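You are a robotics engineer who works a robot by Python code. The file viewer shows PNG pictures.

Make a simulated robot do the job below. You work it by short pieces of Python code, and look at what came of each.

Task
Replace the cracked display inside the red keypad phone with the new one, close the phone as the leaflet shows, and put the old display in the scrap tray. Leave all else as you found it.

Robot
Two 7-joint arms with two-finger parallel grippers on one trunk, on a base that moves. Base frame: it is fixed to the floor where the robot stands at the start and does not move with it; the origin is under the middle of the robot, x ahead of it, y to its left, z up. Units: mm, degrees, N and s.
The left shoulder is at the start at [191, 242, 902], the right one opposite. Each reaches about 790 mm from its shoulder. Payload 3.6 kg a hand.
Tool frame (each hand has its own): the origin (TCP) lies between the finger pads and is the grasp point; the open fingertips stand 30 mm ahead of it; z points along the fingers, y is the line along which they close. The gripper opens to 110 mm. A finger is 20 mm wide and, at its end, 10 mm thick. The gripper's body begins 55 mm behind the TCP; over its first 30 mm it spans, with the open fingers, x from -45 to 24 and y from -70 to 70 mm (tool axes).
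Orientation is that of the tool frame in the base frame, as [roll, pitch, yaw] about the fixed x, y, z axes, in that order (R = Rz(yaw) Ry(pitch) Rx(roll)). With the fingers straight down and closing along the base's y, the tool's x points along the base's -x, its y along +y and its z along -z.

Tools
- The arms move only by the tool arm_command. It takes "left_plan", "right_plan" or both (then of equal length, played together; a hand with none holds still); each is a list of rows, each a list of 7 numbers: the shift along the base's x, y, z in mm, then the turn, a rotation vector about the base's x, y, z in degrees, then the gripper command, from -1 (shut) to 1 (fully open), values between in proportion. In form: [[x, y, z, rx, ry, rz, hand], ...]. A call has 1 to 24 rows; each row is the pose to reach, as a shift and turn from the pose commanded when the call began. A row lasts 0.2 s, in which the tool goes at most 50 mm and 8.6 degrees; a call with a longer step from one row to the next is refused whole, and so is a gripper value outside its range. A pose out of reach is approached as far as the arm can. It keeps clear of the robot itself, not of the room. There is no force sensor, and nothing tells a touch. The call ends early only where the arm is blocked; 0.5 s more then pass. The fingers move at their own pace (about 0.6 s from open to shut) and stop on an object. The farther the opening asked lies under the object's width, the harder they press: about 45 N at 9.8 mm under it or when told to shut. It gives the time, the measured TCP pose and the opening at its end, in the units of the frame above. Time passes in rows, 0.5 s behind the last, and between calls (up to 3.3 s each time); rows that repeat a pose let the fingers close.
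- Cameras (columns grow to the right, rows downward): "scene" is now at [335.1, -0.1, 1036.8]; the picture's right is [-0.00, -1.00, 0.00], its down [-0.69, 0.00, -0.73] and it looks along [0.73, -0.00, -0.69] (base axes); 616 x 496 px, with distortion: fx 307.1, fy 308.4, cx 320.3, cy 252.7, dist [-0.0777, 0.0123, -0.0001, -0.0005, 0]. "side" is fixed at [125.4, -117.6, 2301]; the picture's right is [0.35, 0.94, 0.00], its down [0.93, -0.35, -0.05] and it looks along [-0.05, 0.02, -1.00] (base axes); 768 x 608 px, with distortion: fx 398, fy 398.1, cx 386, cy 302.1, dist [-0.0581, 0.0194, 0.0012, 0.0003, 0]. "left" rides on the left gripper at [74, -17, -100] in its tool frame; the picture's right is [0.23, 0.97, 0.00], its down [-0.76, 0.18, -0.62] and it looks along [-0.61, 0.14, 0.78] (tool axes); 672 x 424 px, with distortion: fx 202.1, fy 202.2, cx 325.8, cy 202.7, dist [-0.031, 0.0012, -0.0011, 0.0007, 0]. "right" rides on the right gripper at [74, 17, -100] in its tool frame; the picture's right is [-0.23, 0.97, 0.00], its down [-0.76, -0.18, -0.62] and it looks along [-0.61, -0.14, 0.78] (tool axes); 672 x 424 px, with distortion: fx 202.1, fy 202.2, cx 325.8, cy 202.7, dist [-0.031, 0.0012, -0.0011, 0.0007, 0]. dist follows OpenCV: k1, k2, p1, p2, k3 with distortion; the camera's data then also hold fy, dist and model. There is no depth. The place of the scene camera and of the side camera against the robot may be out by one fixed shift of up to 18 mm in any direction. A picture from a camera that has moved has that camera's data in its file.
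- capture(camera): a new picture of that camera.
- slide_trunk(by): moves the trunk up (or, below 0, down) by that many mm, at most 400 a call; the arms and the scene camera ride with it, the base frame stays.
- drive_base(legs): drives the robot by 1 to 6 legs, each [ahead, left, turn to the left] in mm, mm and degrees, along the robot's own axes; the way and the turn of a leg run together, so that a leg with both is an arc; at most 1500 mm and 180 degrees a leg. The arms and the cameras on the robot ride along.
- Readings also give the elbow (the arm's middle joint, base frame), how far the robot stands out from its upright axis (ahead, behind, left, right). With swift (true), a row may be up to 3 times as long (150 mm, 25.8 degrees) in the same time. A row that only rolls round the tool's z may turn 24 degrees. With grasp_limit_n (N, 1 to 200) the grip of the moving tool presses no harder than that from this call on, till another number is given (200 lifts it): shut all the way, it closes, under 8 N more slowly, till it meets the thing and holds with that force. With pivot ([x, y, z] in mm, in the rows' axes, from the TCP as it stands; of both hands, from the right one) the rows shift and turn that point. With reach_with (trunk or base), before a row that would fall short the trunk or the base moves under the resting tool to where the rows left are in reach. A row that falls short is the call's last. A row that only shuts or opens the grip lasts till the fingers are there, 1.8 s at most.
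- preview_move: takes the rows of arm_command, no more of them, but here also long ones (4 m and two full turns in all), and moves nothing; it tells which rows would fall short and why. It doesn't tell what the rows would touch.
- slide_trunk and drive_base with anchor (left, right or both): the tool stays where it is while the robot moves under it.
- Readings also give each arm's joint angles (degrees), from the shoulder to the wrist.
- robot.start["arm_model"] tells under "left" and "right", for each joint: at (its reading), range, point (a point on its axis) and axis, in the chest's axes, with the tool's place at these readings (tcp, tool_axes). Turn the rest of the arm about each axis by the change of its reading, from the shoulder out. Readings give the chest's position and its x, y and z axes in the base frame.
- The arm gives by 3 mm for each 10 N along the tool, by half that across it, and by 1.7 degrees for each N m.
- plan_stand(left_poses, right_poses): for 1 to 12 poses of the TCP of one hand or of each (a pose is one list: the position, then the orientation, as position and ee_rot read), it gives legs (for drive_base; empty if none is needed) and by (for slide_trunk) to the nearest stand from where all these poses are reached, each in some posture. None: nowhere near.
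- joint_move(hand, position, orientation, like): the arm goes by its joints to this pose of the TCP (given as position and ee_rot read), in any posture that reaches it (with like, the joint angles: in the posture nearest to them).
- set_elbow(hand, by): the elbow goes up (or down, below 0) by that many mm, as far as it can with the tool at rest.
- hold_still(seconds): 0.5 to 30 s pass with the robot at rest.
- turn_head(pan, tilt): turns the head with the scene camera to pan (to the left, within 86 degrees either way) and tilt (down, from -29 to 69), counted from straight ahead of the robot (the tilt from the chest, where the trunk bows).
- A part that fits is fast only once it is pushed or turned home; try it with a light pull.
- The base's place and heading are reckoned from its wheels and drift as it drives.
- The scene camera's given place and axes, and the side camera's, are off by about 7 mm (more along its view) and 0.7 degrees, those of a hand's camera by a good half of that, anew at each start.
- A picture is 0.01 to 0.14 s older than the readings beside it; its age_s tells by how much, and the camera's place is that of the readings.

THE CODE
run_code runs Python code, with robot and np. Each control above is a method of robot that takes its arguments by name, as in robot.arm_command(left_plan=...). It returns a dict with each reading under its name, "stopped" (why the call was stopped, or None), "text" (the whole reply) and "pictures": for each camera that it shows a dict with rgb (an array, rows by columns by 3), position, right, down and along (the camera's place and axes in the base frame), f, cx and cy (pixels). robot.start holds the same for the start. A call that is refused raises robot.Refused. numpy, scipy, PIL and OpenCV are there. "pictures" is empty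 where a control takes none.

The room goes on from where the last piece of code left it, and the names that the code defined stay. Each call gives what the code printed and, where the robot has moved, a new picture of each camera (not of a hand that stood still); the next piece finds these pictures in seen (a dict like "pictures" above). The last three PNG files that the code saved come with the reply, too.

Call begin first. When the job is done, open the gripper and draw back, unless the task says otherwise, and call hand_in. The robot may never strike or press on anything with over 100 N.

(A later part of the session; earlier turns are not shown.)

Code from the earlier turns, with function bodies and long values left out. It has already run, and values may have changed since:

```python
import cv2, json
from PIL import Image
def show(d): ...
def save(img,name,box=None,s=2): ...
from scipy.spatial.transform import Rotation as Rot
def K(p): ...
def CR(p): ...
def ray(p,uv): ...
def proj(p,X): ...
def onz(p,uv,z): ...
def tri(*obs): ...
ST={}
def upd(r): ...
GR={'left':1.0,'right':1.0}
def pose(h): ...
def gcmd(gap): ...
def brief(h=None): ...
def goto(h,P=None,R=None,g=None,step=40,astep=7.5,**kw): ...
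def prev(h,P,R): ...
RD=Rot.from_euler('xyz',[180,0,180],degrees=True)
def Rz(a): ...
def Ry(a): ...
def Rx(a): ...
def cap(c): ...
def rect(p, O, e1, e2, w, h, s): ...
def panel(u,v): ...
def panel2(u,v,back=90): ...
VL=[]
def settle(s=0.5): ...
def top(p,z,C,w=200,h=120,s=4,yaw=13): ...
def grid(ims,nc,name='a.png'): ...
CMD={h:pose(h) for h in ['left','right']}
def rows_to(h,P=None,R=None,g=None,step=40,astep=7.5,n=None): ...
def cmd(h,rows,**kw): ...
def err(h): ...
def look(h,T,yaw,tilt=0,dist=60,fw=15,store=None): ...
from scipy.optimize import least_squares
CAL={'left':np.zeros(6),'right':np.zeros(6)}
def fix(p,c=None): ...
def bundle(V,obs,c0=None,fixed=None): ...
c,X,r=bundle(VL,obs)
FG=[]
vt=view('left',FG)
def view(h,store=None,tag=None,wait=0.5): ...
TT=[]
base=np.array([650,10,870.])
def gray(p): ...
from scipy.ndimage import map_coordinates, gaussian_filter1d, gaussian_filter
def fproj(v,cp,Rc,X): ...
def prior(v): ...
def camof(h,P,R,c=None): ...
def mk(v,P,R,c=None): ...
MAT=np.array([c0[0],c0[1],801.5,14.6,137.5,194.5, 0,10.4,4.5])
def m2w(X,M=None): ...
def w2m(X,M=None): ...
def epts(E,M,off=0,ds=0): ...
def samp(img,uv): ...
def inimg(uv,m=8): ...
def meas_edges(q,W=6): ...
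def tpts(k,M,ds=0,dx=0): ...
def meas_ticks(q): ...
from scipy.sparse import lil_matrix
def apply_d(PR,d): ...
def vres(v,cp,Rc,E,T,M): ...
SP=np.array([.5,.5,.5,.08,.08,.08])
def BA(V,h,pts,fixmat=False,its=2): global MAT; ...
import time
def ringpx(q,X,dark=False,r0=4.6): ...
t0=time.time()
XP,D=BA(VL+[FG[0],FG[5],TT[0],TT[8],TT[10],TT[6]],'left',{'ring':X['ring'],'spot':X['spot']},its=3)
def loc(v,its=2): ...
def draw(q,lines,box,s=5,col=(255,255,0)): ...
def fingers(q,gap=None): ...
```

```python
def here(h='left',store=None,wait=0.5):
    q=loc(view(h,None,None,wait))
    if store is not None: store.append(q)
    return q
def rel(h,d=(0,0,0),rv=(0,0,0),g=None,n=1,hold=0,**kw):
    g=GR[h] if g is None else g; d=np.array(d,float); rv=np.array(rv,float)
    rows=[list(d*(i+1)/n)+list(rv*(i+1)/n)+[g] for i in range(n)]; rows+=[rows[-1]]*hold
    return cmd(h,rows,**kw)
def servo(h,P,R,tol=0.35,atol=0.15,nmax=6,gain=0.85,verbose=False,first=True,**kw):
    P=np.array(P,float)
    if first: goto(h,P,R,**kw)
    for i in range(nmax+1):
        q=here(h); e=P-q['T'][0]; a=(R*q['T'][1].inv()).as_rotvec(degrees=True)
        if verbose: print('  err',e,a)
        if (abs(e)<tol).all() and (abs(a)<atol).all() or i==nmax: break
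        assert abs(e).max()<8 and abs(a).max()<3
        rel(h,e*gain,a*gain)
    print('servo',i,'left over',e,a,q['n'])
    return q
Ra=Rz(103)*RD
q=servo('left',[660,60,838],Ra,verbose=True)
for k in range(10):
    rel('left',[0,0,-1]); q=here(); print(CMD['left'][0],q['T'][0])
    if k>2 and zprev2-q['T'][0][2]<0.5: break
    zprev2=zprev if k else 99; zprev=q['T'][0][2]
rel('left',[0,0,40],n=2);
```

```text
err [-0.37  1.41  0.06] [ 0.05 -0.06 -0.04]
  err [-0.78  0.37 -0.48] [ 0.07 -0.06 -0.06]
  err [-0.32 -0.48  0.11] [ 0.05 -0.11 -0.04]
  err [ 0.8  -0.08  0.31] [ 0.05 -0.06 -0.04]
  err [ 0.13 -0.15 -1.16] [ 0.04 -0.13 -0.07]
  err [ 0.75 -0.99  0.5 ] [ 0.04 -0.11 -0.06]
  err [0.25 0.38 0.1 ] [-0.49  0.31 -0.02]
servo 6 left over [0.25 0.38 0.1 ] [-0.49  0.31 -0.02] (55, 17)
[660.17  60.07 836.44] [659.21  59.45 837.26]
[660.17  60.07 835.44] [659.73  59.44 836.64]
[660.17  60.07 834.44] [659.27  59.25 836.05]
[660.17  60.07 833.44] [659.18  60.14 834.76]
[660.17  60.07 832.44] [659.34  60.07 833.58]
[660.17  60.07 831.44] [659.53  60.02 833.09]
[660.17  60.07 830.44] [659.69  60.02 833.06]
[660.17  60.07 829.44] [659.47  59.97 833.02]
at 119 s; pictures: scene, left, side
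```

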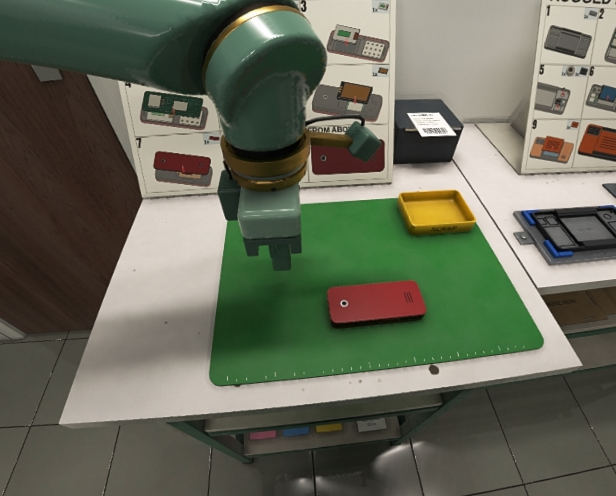

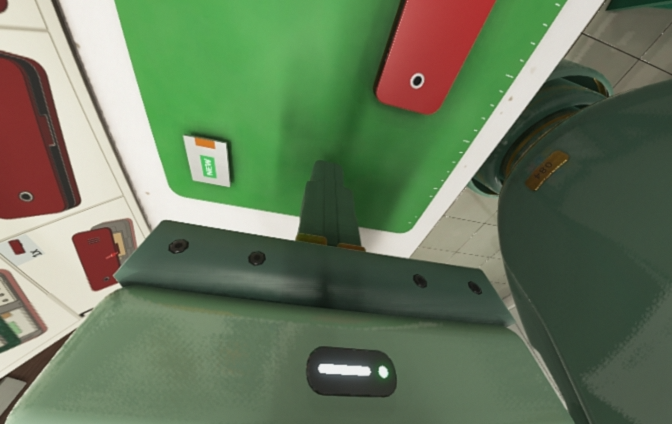

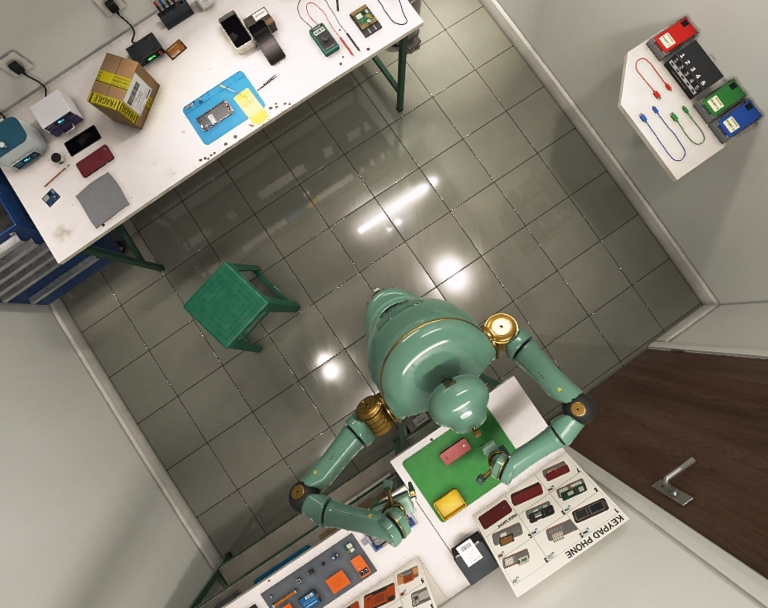

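```python
ZT=833.0
goto('left',[660,40,860],Ra)
def pr(q): print(CMD['left'][0],'|',q['T'][0]-CMD['left'][0],(q['T'][1]*CMD['left'][1].inv()).as_rotvec(degrees=True),q['T'][0],ST['left_joint angles'],ST['chest position'])
pr(here())
for k in range(2): pr(here(wait=1))
print('zero');
for k in range(2): rel('left'); pr(here())
print('x .3')
for k in range(7): rel('left',[.3,0,0]); pr(here())
print('z -.3')
for k in range(7): rel('left',[0,0,-.3]); pr(here())
print('y .5 hold')
for k in range(5): rel('left',[0,.5,0],hold=4); pr(here())
```

```text
[660.  40. 860.] | [-1.44 -0.48  0.42] [-0.1   0.11  0.08] [658.56  39.52 860.42] [134.4, 9.0, -109.6, 101.0, -92.2, 84.8, -30.1] [304.2, -30.3, 1017.9]
[660.  40. 860.] | [-1.39 -0.48  0.42] [-0.09  0.11  0.06] [658.61  39.52 860.42] [134.4, 9.0, -109.6, 101.0, -92.2, 84.8, -30.1] [304.2, -30.3, 1017.8]
[660.  40. 860.] | [-1.45 -0.47  0.38] [-0.09  0.11  0.08] [658.55  39.53 860.38] [134.4, 9.0, -109.6, 101.0, -92.2, 84.8, -30.1] [304.2, -30.3, 1017.8]
zero
[660.  40. 860.] | [-1.43 -0.46  0.38] [-0.09  0.11  0.08] [658.57  39.54 860.38] [134.4, 9.0, -109.6, 101.0, -92.2, 84.8, -30.1] [304.2, -30.3, 1017.8]
[660.  40. 860.] | [-1.44 -0.46  0.38] [-0.09  0.11  0.08] [658.56  39.54 860.38] [134.4, 9.0, -109.6, 101.0, -92.2, 84.8, -30.1] [304.2, -30.3, 1017.8]
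x .3
[660.3  40.  860. ] | [-1.11 -0.59  0.82] [-0.07  0.13  0.04] [659.19  39.41 860.82] [134.4, 8.9, -109.6, 100.9, -92.2, 84.9, -30.3] [304.2, -30.3, 1017.8]
[660.6  40.  860. ] | [-0.78 -0.62  1.24] [-0.09  0.14  0.03] [659.82  39.38 861.24] [134.4, 8.9, -109.6, 100.7, -92.1, 85.0, -30.4] [304.2, -30.3, 1017.8]
[660.9  40.  860. ] | [-0.44 -1.7   1.68] [-0.07  0.13  0.03] [660.46  38.3  861.68] [134.4, 8.7, -109.5, 100.4, -92.1, 85.1, -30.5] [304.2, -30.3, 1017.8]
[661.2  40.  860. ] | [-0.23 -0.6   1.06] [-0.1   0.16  0.05] [660.97  39.4  861.06] [134.3, 8.8, -109.6, 100.4, -92.1, 85.0, -30.6] [304.2, -30.3, 1017.8]
[661.5  40.  860. ] | [-0.57 -0.64  1.07] [-0.1   0.15  0.05] [660.93  39.36 861.07] [134.3, 8.8, -109.6, 100.4, -92.1, 85.0, -30.6] [304.2, -30.3, 1017.8]
[661.8  40.  860. ] | [ 0.04 -0.77  0.97] [-0.05  0.08  0.07] [661.84  39.23 860.97] [134.3, 8.7, -109.7, 100.1, -92.1, 85.0, -30.8] [304.2, -30.3, 1017.8]
[662.1  40.  860. ] | [-0.21 -0.75  0.96] [-0.06  0.1   0.07] [661.89  39.25 860.96] [134.3, 8.7, -109.7, 100.1, -92.1, 85.0, -30.8] [304.2, -30.3, 1017.8]
z -.3
[662.1  40.  859.7] | [ 0.04 -0.69  0.74] [-0.    0.03  0.16] [662.14  39.31 860.44] [134.2, 8.7, -109.7, 100.0, -92.2, 85.0, -30.9] [304.2, -30.3, 1017.8]
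[662.1  40.  859.4] | [0.   0.09 1.41] [-0.09  0.15  0.04] [662.1   40.09 860.81] [134.3, 8.9, -109.7, 100.2, -92.2, 85.0, -30.9] [304.2, -30.3, 1017.8]
[662.1  40.  859.1] | [-0.72 -0.15  1.12] [-0.04  0.08  0.07] [661.38  39.85 860.22] [134.2, 8.8, -109.7, 100.3, -92.2, 84.9, -30.7] [304.2, -30.3, 1017.8]
[662.1  40.  858.8] | [-0.64 -0.08  1.45] [-0.06  0.09  0.07] [661.46  39.92 860.25] [134.2, 8.8, -109.7, 100.3, -92.2, 84.9, -30.7] [304.2, -30.3, 1017.8]
[662.1  40.  858.5] | [-0.65 -0.11  1.77] [-0.05  0.08  0.06] [661.45  39.89 860.27] [134.2, 8.8, -109.7, 100.3, -92.2, 84.9, -30.7] [304.2, -30.3, 1017.8]
[662.1  40.  858.2] | [-1.66 -0.    1.13] [ 0.14 -0.16  0.37] [660.44  40.   859.33] [134.1, 8.8, -109.8, 100.3, -92.3, 84.8, -30.7] [304.2, -30.3, 1017.8]
[662.1  40.  857.9] | [-1.49 -0.01  1.46] [ 0.11 -0.13  0.33] [660.61  39.99 859.36] [134.1, 8.8, -109.8, 100.3, -92.3, 84.8, -30.7] [304.2, -30.3, 1017.8]
y .5 hold
[662.1  40.5 857.9] | [-1.44 -0.51  1.45] [ 0.11 -0.12  0.33] [660.66  39.99 859.35] [134.1, 8.8, -109.8, 100.3, -92.3, 84.8, -30.7] [304.2, -30.3, 1017.8]
[662.1  41.  857.9] | [-0.81 -0.16  0.86] [ 0.09 -0.1   0.26] [661.29  40.84 858.76] [134.1, 8.9, -109.9, 100.3, -92.3, 84.8, -30.7] [304.2, -30.3, 1017.8]
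[662.1  41.5 857.9] | [-0.58  0.    1.07] [-0.06  0.1   0.06] [661.52  41.5  858.97] [134.1, 9.1, -109.9, 100.5, -92.3, 84.8, -30.7] [304.2, -30.3, 1017.8]
[662.1  42.  857.9] | [-0.57 -0.48  1.08] [-0.06  0.1   0.06] [661.53  41.52 858.98] [134.1, 9.1, -109.9, 100.5, -92.3, 84.8, -30.7] [304.2, -30.3, 1017.8]
[662.1  42.5 857.9] | [0.   0.02 0.48] [-0.07  0.13  0.05] [662.1   42.52 858.38] [134.1, 9.2, -109.9, 100.5, -92.4, 84.8, -30.8] [304.2, -30.3, 1017.8]
at 145 s; pictures: scene, left, side
```

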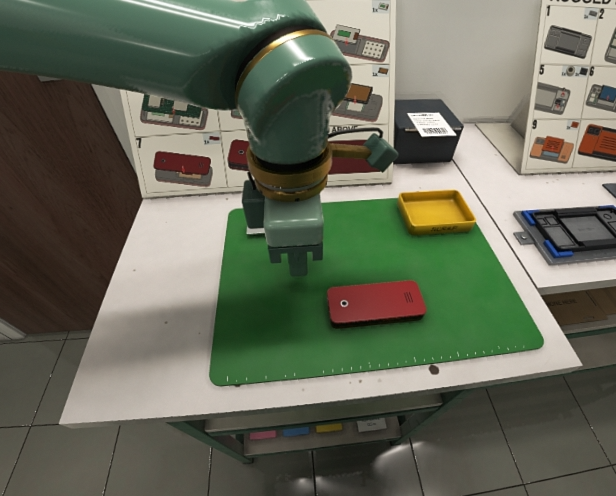

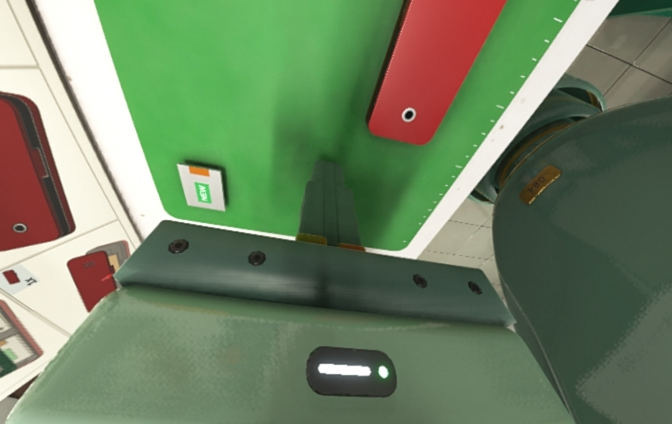

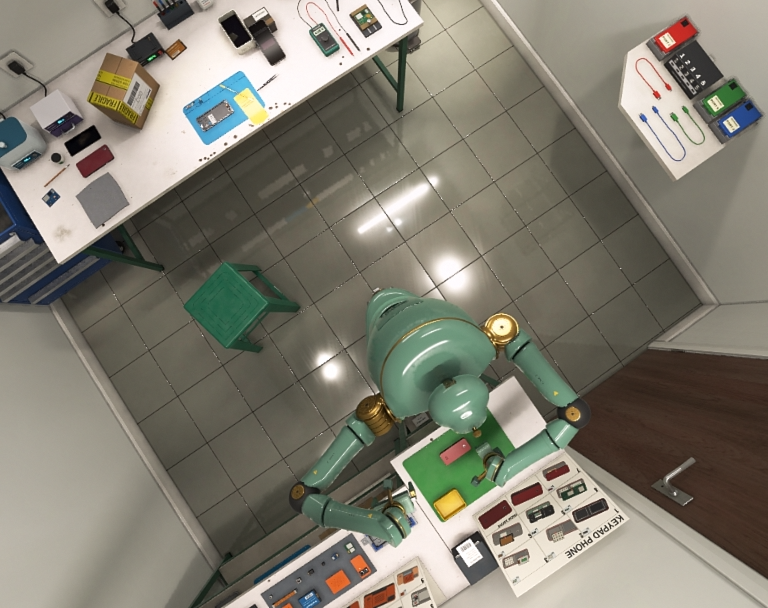

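```python
goto('left',[650,0,900],g=1.0)
PV=[]
goto('left',[660,-50,885],Rz(15)*Ry(-30)*RD)
prev('left',[650,-65,865],Rz(15)*Ry(-48)*RD)
r=goto('left',[650,-65,865],Rz(15)*Ry(-48)*RD); q=here('left',PV); brief('left'); print(q['T'][0],q['n'],q['sd'],q['position'])
save(q['rgb'][::-1,::-1],'a.png',[180,210,520,400],5)
```

```text
every row is in reach
left [649.7, -65.9, 866.5] [-179.9, 48.0, -164.7] gap 109.9 J [149.0, -22.2, -113.1, 108.7, -129.8, 90.1, -70.6] elb [516.2, 118.5, 1182.3] t 150.6
[650.28 -66.86 865.77] (95, 6) [0.43 0.19 0.06 0.03 0.04 0.07] [ 537.21 -115.28  876.21]
at 151 s; pictures: scene, left, side, a.png
```

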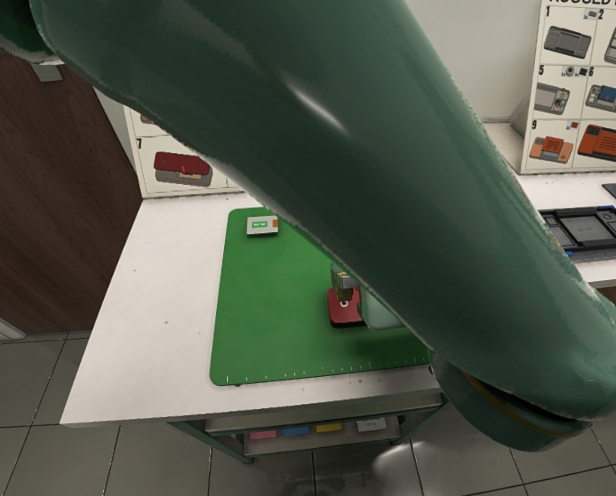

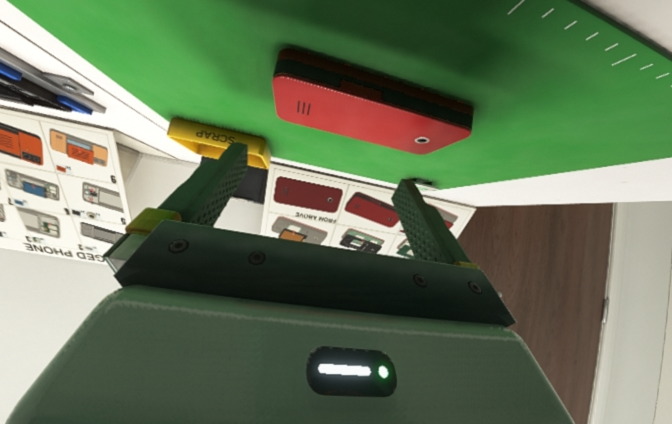

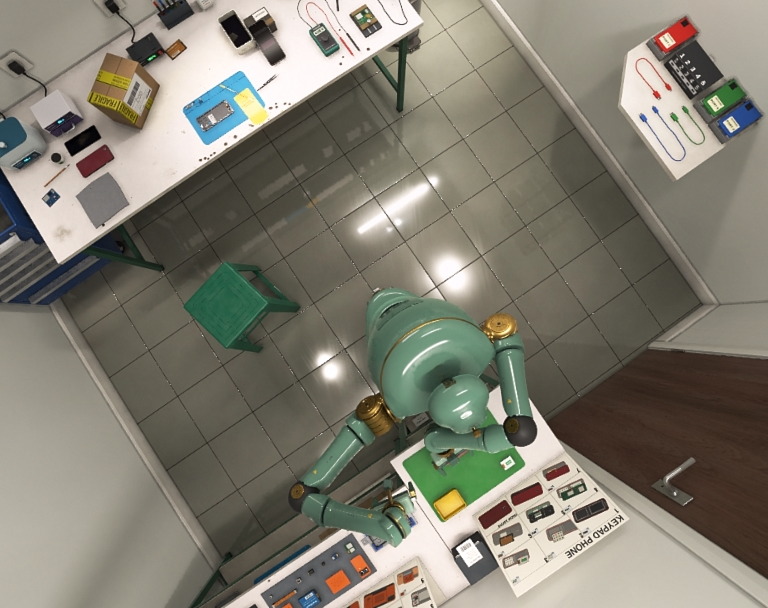

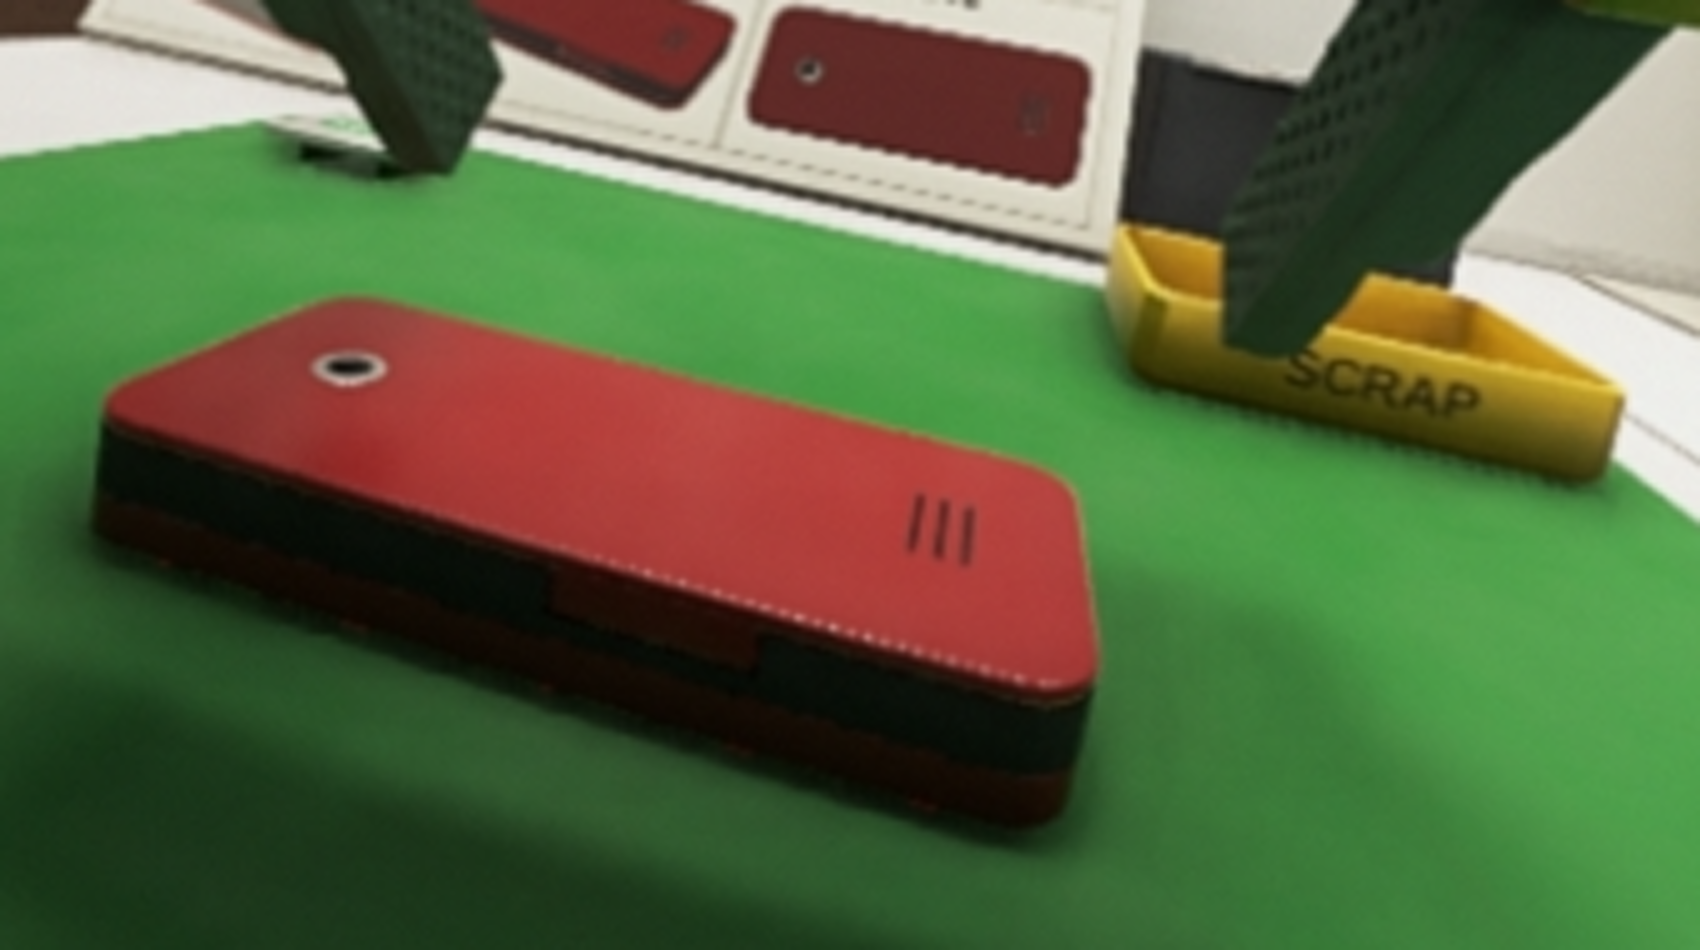

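```python
QL=[loc(v) for v in VL]
ZM=MAT[2]
# frame F=(x,y,yaw): u to the right (speaker end), v away from the robot, w above the mat
def f2w(F,U):
    U=np.array(U,float); return Rz(F[2]).apply(np.stack([U[...,1],-U[...,0],U[...,2]],-1))+[F[0],F[1],ZM]
def w2f(F,X):
    a=Rz(-F[2]).apply(np.array(X,float)-[F[0],F[1],ZM]); return np.stack([-a[...,1],a[...,0],a[...,2]],-1)
def gam(im,g): return (255*(im/255.)**g).astype('u1')
def ruler(im,x0,y0,s,step=5,sy=-1,lines=False):
    im=im.copy(); h,w=im.shape[:2]
    for x in np.arange(np.ceil(x0),x0+w/s):
        px=int((x-x0)*s); L=12 if x%step==0 else 4
        cv2.line(im,(px,h-1),(px,h-1-L),(255,255,255)); cv2.line(im,(px,0),(px,L),(255,255,255))
        if x%(2*step)==0 or (s>=9 and x%step==0): cv2.putText(im,str(int(x)),(px+2,h-14),0,.4,(255,255,0),1,cv2.LINE_AA)
    for y in np.arange(np.floor(y0),y0-h/s,-1):
        py=int((y0-y)*s); L=12 if y%step==0 else 4
        cv2.line(im,(0,py),(L,py),(255,255,255)); cv2.line(im,(w-1,py),(w-1-L,py),(255,255,255))
        if y%step==0: cv2.putText(im,str(int(y)),(14,py+4),0,.4,(255,255,0),1,cv2.LINE_AA)
    if lines:
        for x in np.arange(np.ceil(x0/step)*step,x0+w/s,step):
            for y in np.arange(np.floor(y0/step)*step,y0-h/s,-step):
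                cv2.circle(im,(int((x-x0)*s),int((y0-y)*s)),1,(0,255,255),-1)
    return im
def ftop(q,F,w,u0=-70,u1=70,v0=-35,v1=35,s=6,g=1,rule=True,lines=True):
    O=f2w(F,[u0,v1,w]); im=gam(rect(q,O,f2w(F,[u0+1,v1,w])-O,f2w(F,[u0,v1-1,w])-O,u1-u0,v1-v0,s),g)
    return ruler(im,u0,v1,s,lines=lines) if rule else im
def fside(q,F,v,u0=-70,u1=70,w0=-5,w1=25,s=10,g=0.5,lines=True):
    O=f2w(F,[u0,v,w1]); im=gam(rect(q,O,f2w(F,[u0+1,v,w1])-O,[0,0,-1],u1-u0,w1-w0,s),g)
    return ruler(im,u0,w1,s,lines=lines)
def rrect(a,b,r,n=5):
    P=[]
    for k,(sx,sy) in enumerate([(1,1),(-1,1),(-1,-1),(1,-1)]):
        for t in np.linspace(k*90,k*90+90,n): P.append([sx*(a-r)+r*np.cos(np.radians(t)),sy*(b-r)+r*np.sin(np.radians(t))])
    return np.array(P+[P[0]])
F=np.array([639.8,-54.2,14.5])
grid([ftop(QL[i],F,15.2) for i in [2,6,14,4,11,10]],2)
Image.fromarray(np.vstack([fside(PV[0],F,-24.5),fside(QL[13],F,-24.5)])).save('b.png')
```

```text
at 151 s; pictures: a.png, b.png
```

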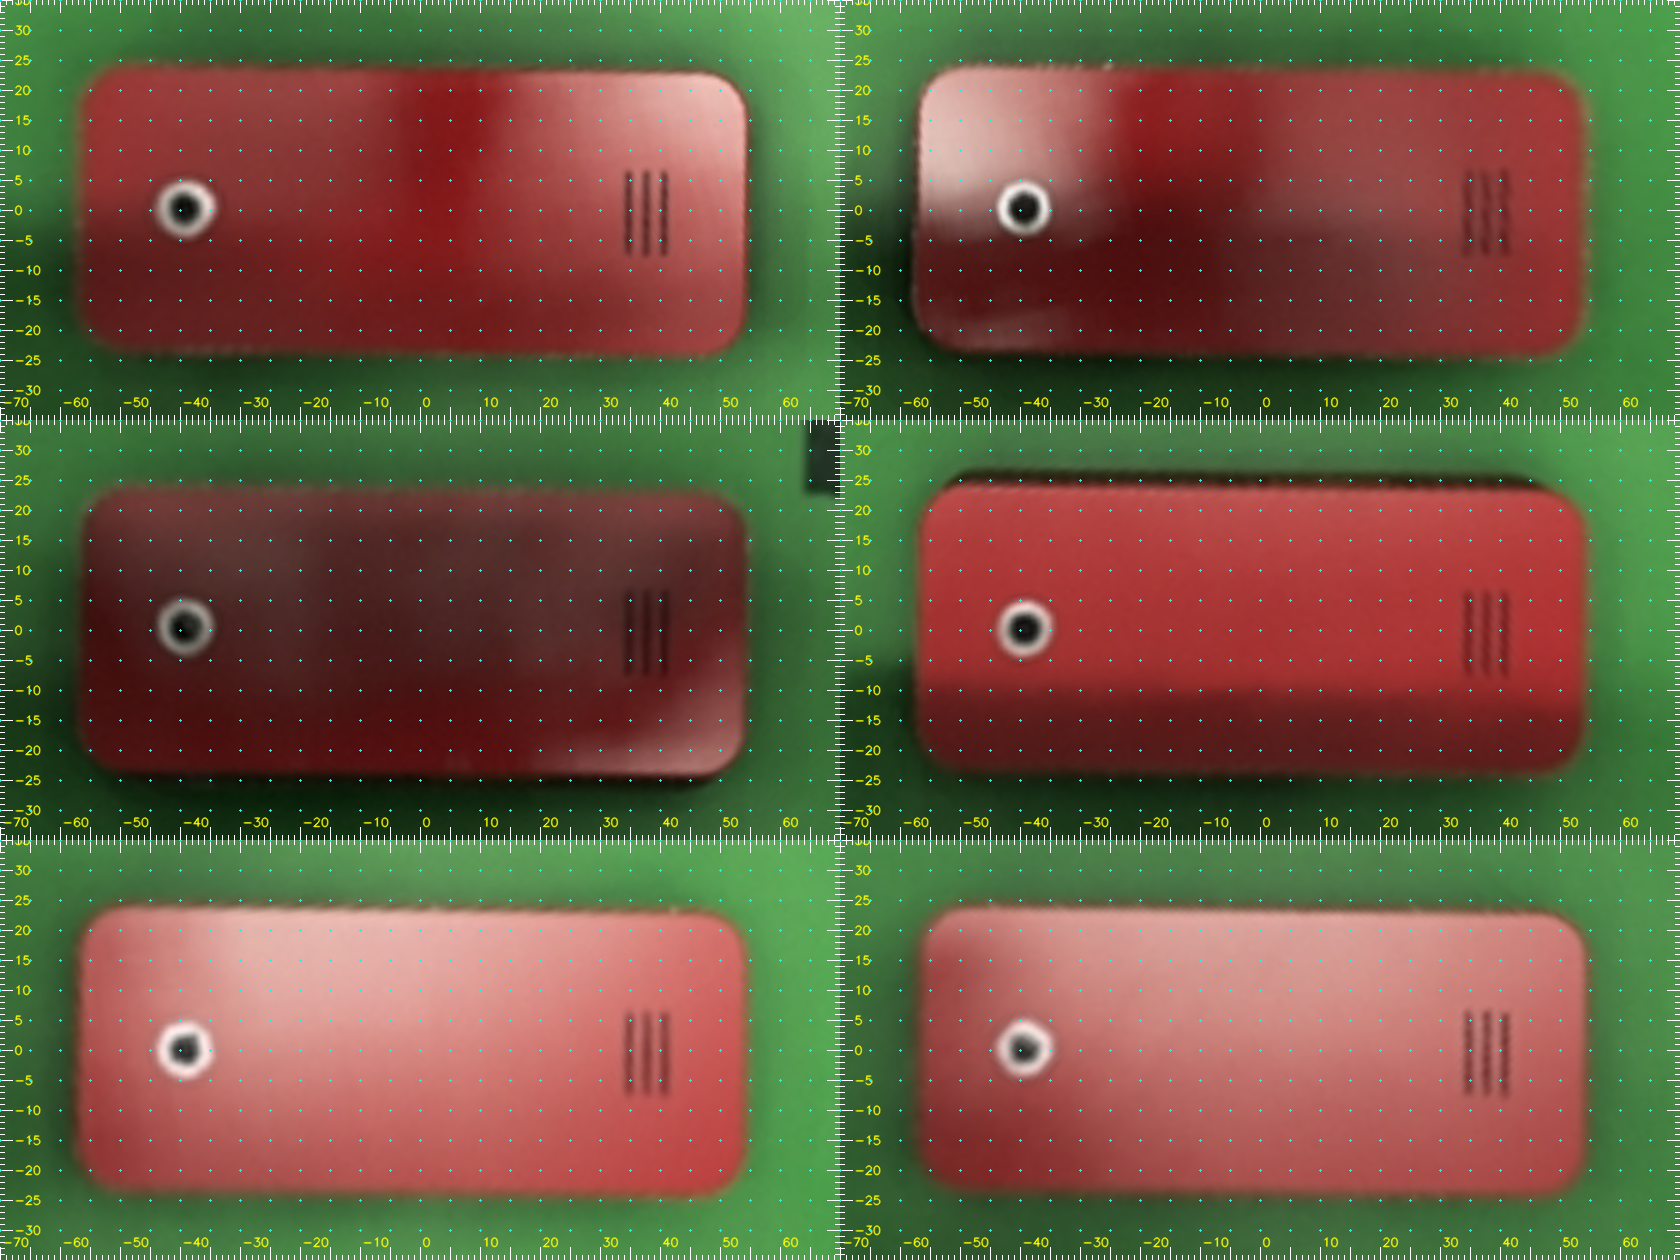

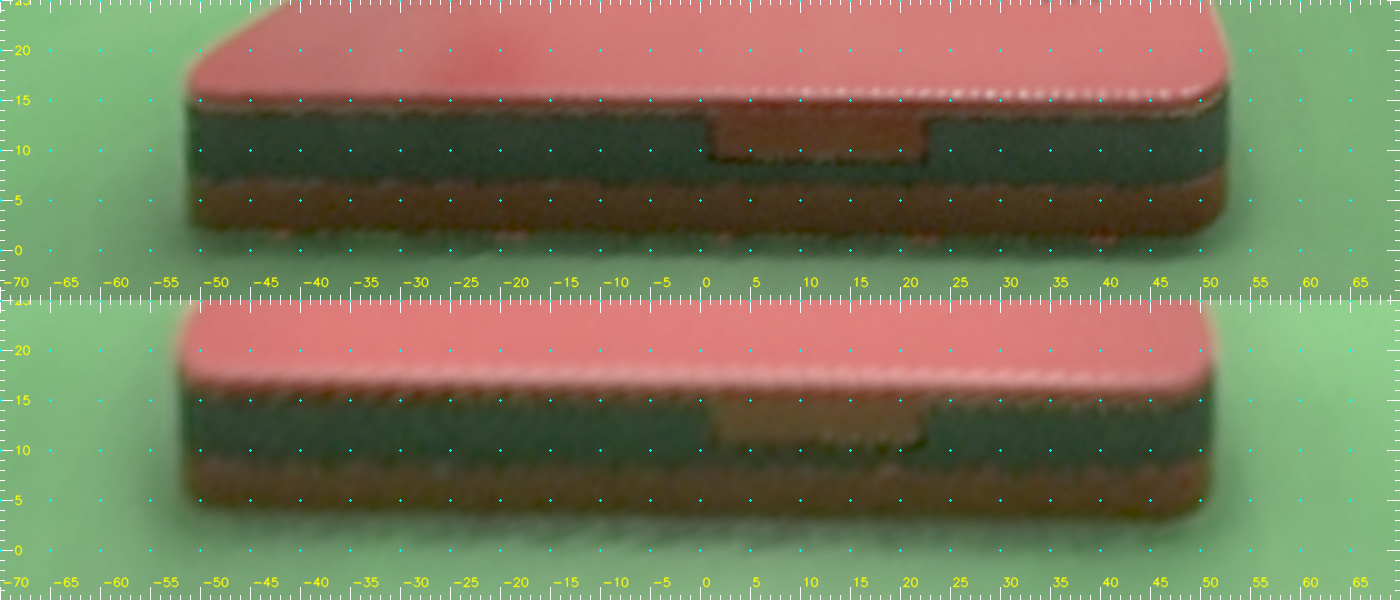

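```python
c=f2w(F,[-1.3,-0.1,0]); F=np.array([c[0],c[1],13.9]); F0=F.copy(); print(F)
Image.fromarray(np.vstack([fside(PV[0],F,-23.8),fside(QL[13],F,-23.8)])).save('b.png')
def tp(F,u,v,w,flip=False):
    # TCP pose for fingertips at height w above the mat
    P=f2w(F,[u,v,0]); P[2]=ZT+w; return P,Rz(F[2]+(270 if flip else 90))*RD
def tipf(q,F):
    P,R=q['T']; t=w2f(F,P+R.apply([0,0,ZT-ZM])); a=Rz(-F[2]).apply((R*(Rz(F[2]+90)*RD).inv()).as_rotvec(degrees=True)); return np.r_[t,-a[1],a[0],a[2]]
goto('left',[660,-50,890],Rz(15)*Ry(-20)*RD)
goto('left',*tp(F,13,0,45),g=gcmd(58))
q=servo('left',*tp(F,13.1,0,22),tol=0.5,atol=0.25); print(tipf(q,F))
save(q['rgb'],'a.png',[200,20,480,240],5)
```

```text
[639.38 -52.97  13.9 ]
servo 6 left over [-0.63  0.21  0.18] [ 0.19 -0.41 -0.24] (61, 15)
[13.5   0.32 21.82 -0.44 -0.09  0.24]
at 162 s; pictures: scene, left, side, b.png, a.png
```

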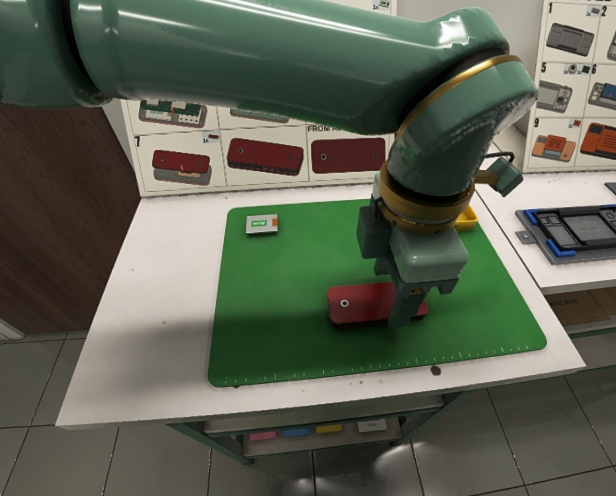

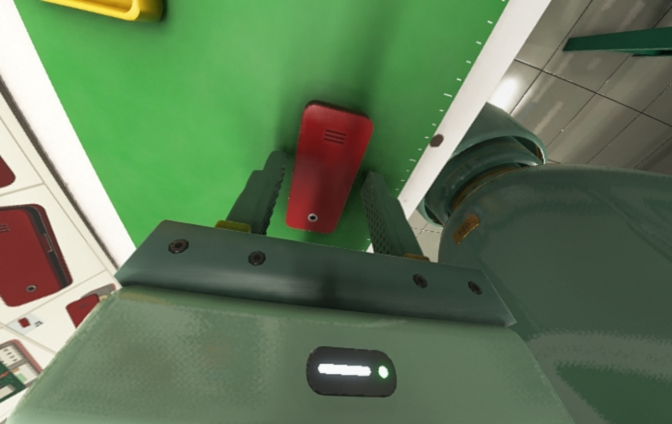

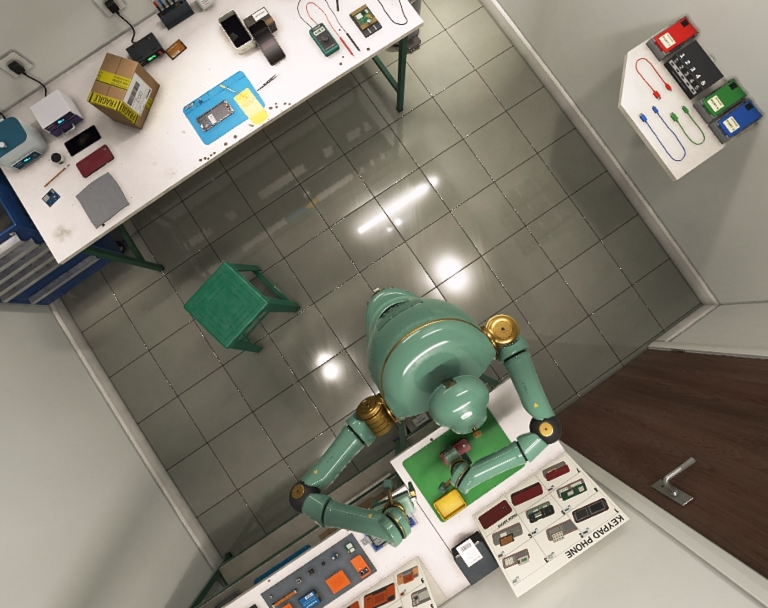

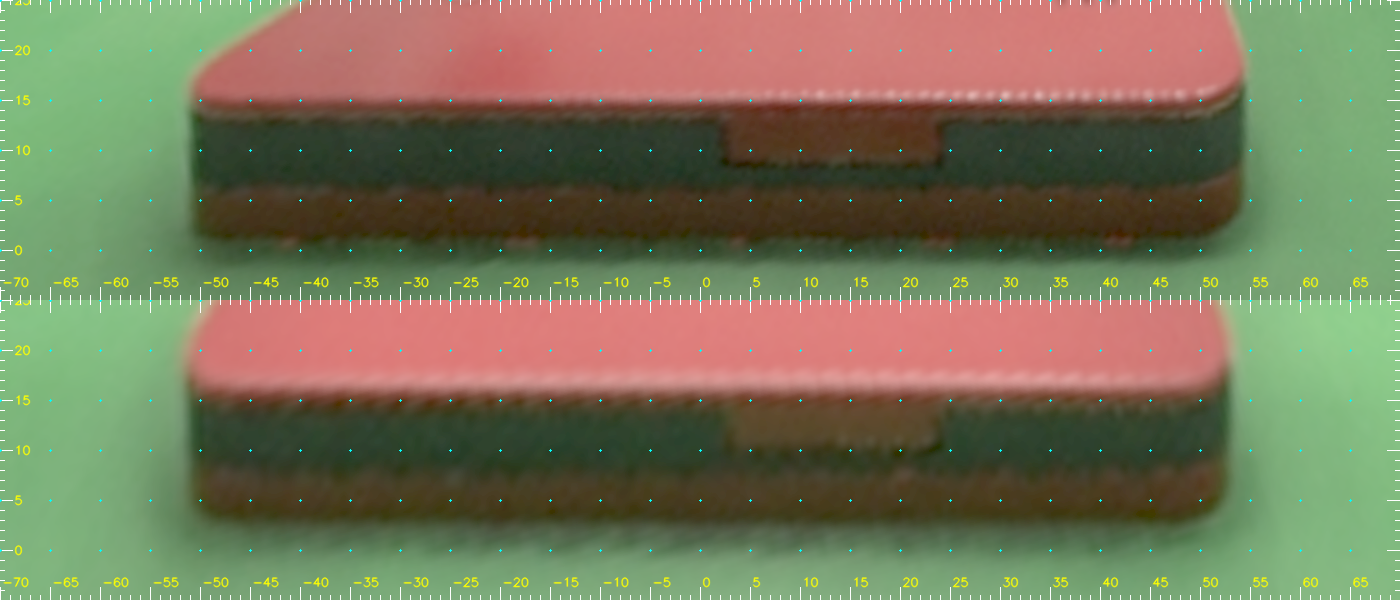

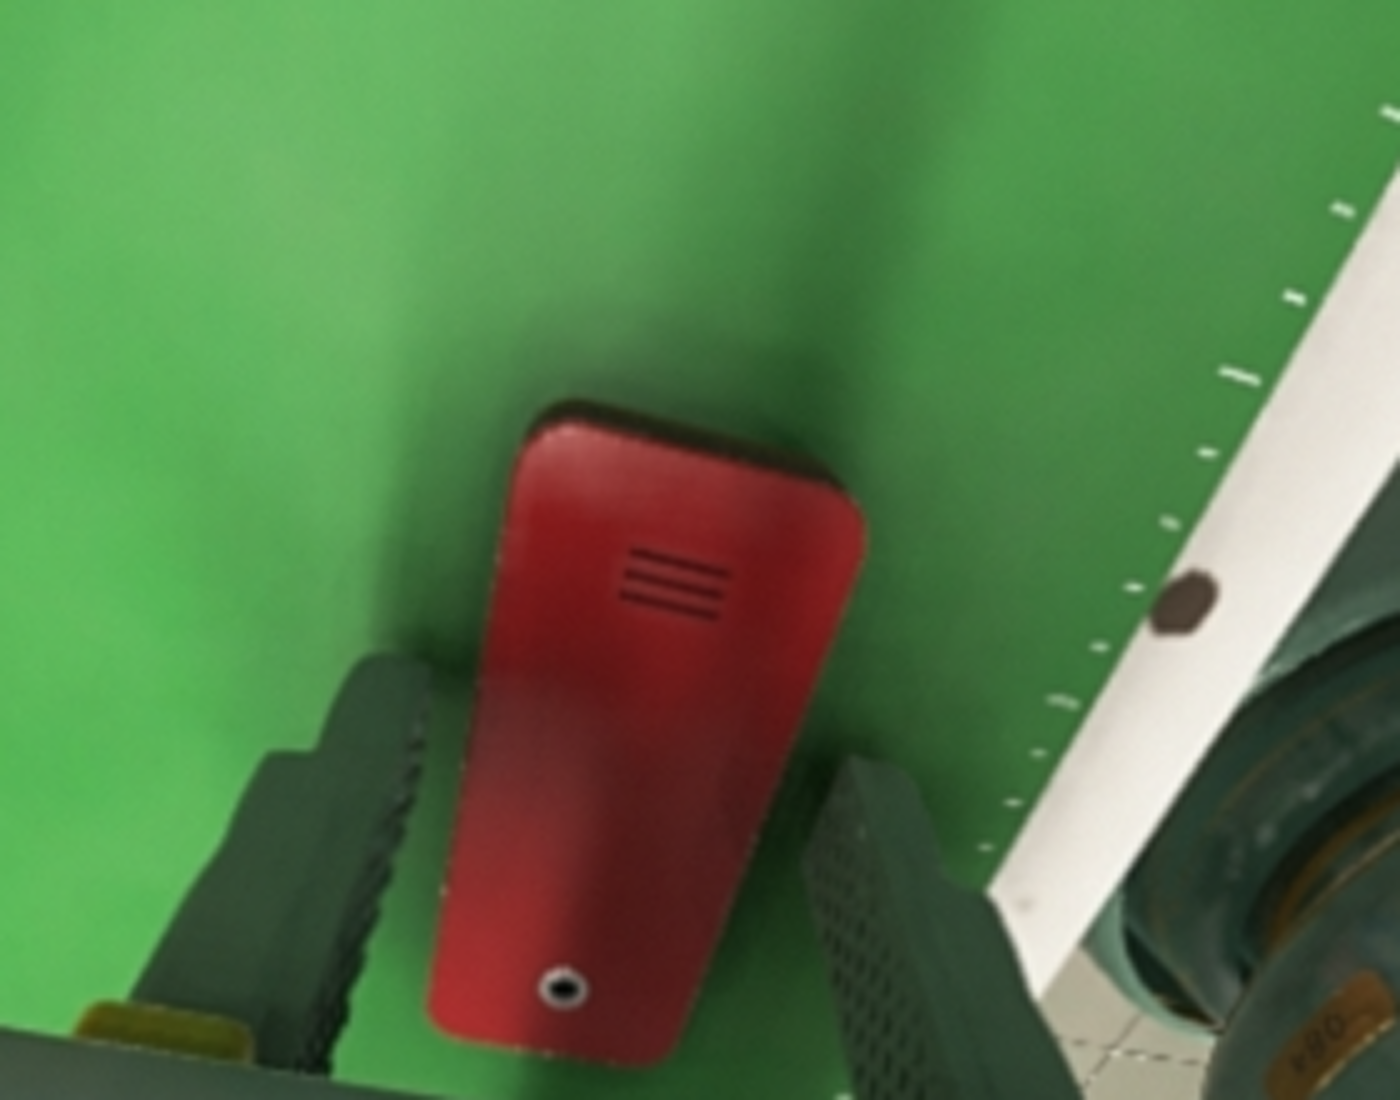

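```python
def servo(h,P,R,tol=(0.3,0.3,0.3),nmax=14,gain=0.6,verbose=False,first=True,**kw):
    P=np.array(P,float); tol=np.ones(3)*tol
    if first: goto(h,P+BIAS[h],R,**kw)
    for i in range(nmax+1):
        q=here(h); e=P-q['T'][0]; a=(R*q['T'][1].inv()).as_rotvec(degrees=True)
        em=Rz(-13.9).apply(e)[[1,0,2]]
        if verbose: print('  err',em,a)
        if (abs(em)<tol).all() or i==nmax: break
        assert abs(e).max()<8 and abs(a).max()<3
        rel(h,e*(gain if i else 0.85))
    print('servo',i,'left over',em,a,q['n'],'cmd-true',CMD[h][0]-q['T'][0])
    return q
BIAS={'left':np.array([0.4,0.3,-0.9]),'right':np.zeros(3)}
goto('left',*tp(F,13.2,0,15))
q=servo('left',*tp(F,13.2,0,10.3),verbose=True); print(tipf(q,F))
qa=q
r=rel('left',g=-1,grasp_limit_n=12); q=here(); print(ST['left_finger_gap'],tipf(q,F)); qb=q
rel('left',[0,0,4],n=4); q=here(); print(ST['left_finger_gap'],tipf(q,F))
grid([cv2.resize(x['rgb'][70:250,230:430],None,fx=3,fy=3,interpolation=cv2.INTER_CUBIC) for x in (qa,qb,q)],3)
save(gam(cap('scene')['rgb'],0.6),'b.png',[300,250,460,350],8)
```

```text
err [0.43 1.33 0.12] [ 0.18 -0.39 -0.24]
  err [-0.03 -0.95 -0.77] [ 0.19 -0.36 -0.22]
  err [-0.04  0.68 -0.13] [ 0.18 -0.35 -0.23]
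  err [-0.27 -0.36  0.55] [ 0.19 -0.39 -0.26]
  err [-0.27 -0.25  0.48] [ 0.14 -0.36 -0.29]
  err [ 0.   -0.92  0.15] [ 0.22 -0.36 -0.2 ]
  err [ 0.07 -0.41 -0.34] [ 0.2  -0.38 -0.23]
  err [ 0.07 -0.44 -0.32] [ 0.2  -0.38 -0.23]
  err [0.28 0.51 0.86] [ 0.17 -0.35 -0.22]
  err [-0.35 -0.72 -1.1 ] [ 0.2  -0.39 -0.23]
  err [-0.13  0.01 -0.3 ] [ 0.17 -0.37 -0.21]
  err [-0.14 -0.04 -0.32] [ 0.18 -0.37 -0.22]
  err [-0.04 -0.57  0.29] [ 0.17 -0.38 -0.26]
  err [ 1.07  0.63 -0.07] [ 0.2  -0.36 -0.24]
  err [ 0.29 -0.08  0.6 ] [ 0.21 -0.36 -0.21]
servo 14 left over [ 0.29 -0.08  0.6 ] [ 0.21 -0.36 -0.21] (55, 13) cmd-true [-0.41  0.9  -0.81]
[13.55 -0.13  9.7  -0.39 -0.11  0.21]
47.3 [13.58 -0.04 10.03 -0.14 -0.11  0.21]
47.3 [12.28 -0.05 13.45 -0.19 -0.12  0.19]
at 180 s; pictures: scene, left, side, a.png, b.png
```

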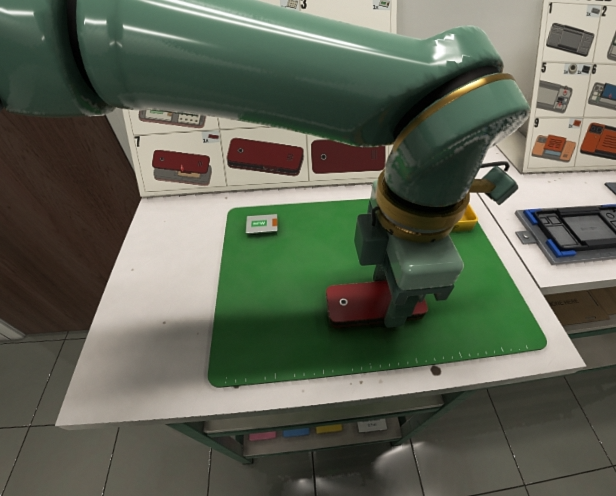

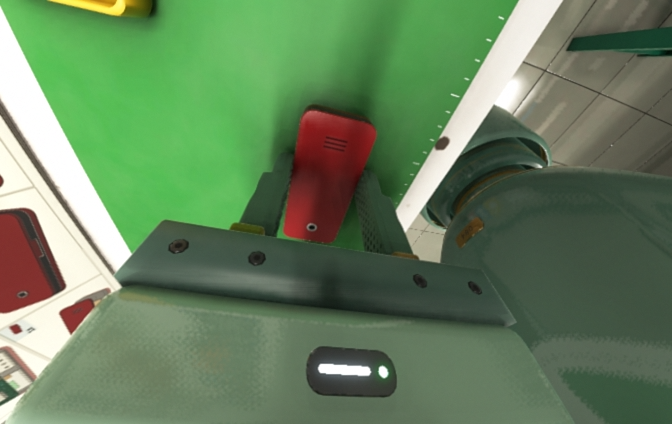

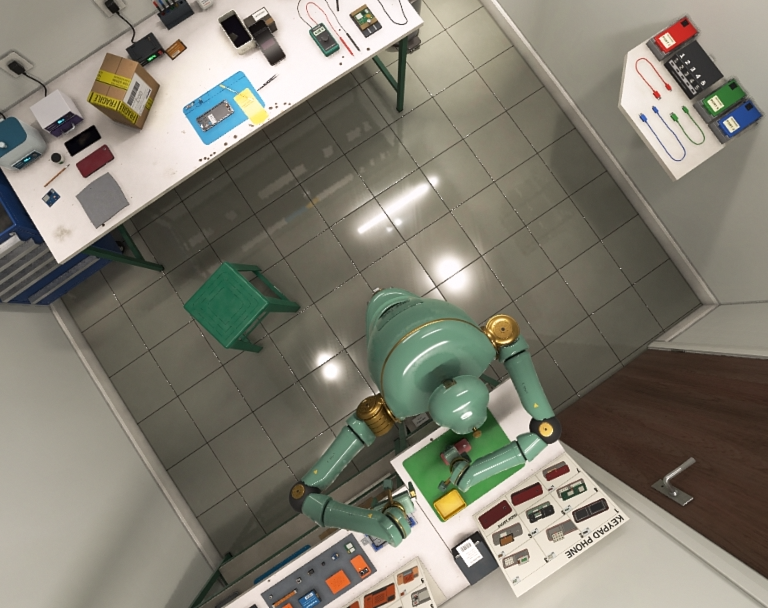

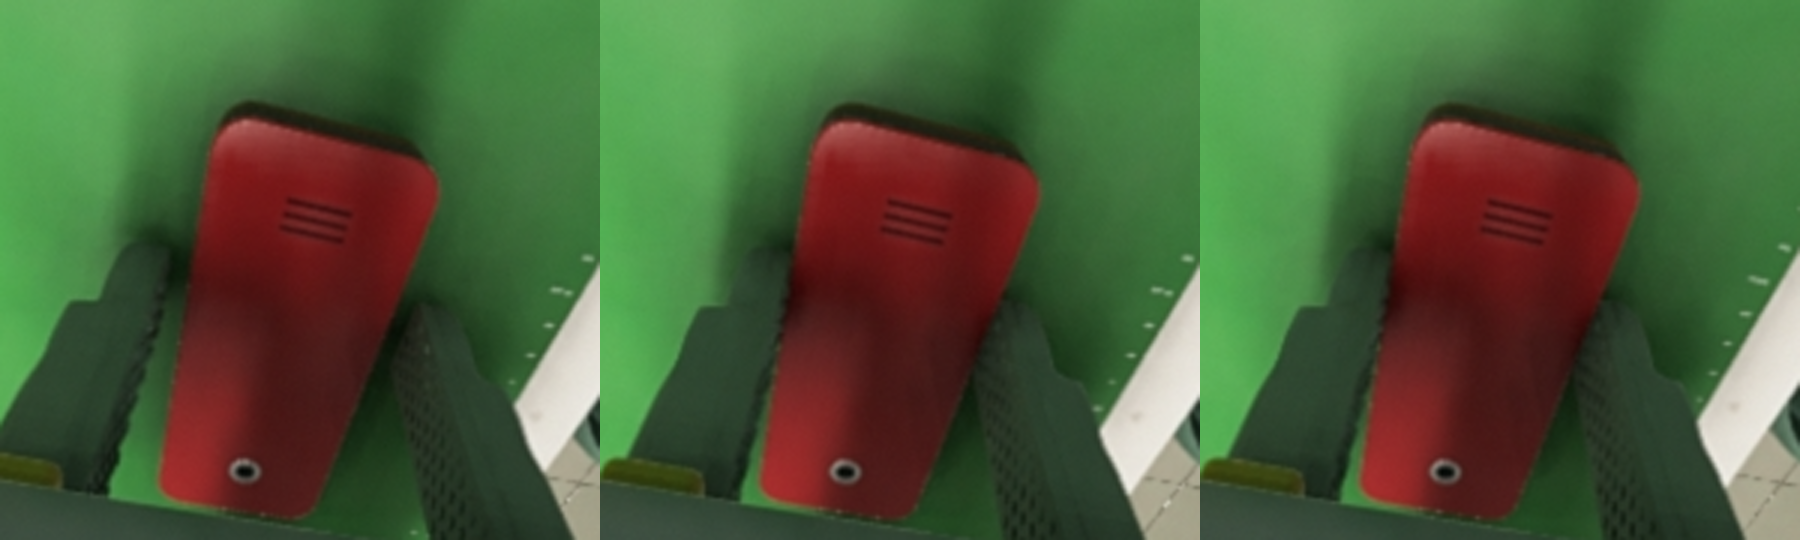

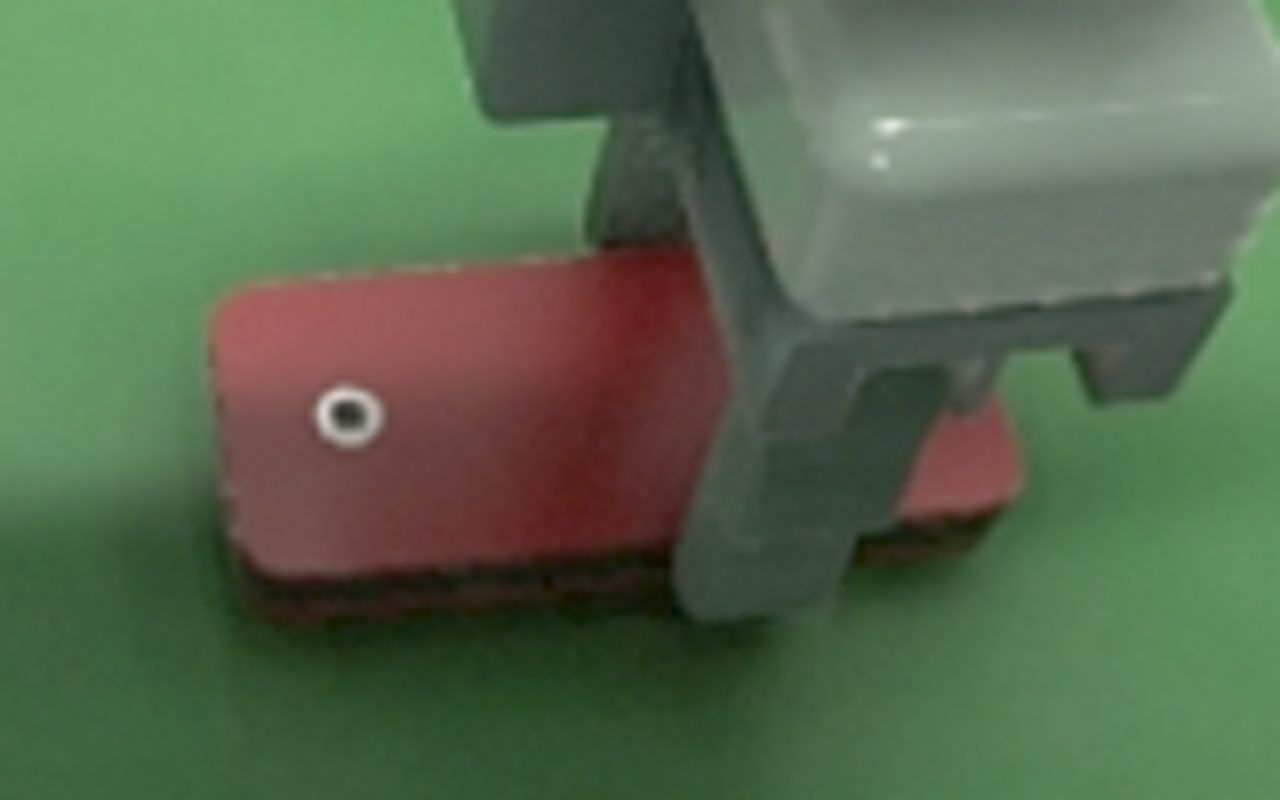

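```python
s1=cap('scene')
rel('left',[0,0,5],n=4); q=here(); print(ST['left_finger_gap'],tipf(q,F)); s2=cap('scene')
grid([cv2.resize(x['rgb'][90:180,280:400],None,fx=6,fy=6,interpolation=cv2.INTER_CUBIC) for x in (qb,q)],2)
grid([cv2.resize(gam(x['rgb'][265:345,315:440],0.6),None,fx=7,fy=7,interpolation=cv2.INTER_CUBIC) for x in (s1,s2)],2,'b.png')
```

```text
47.3 [12.52 -0.76 18.4  -0.2  -0.11  0.18]
at 182 s; pictures: scene, left, side, a.png, b.png
```

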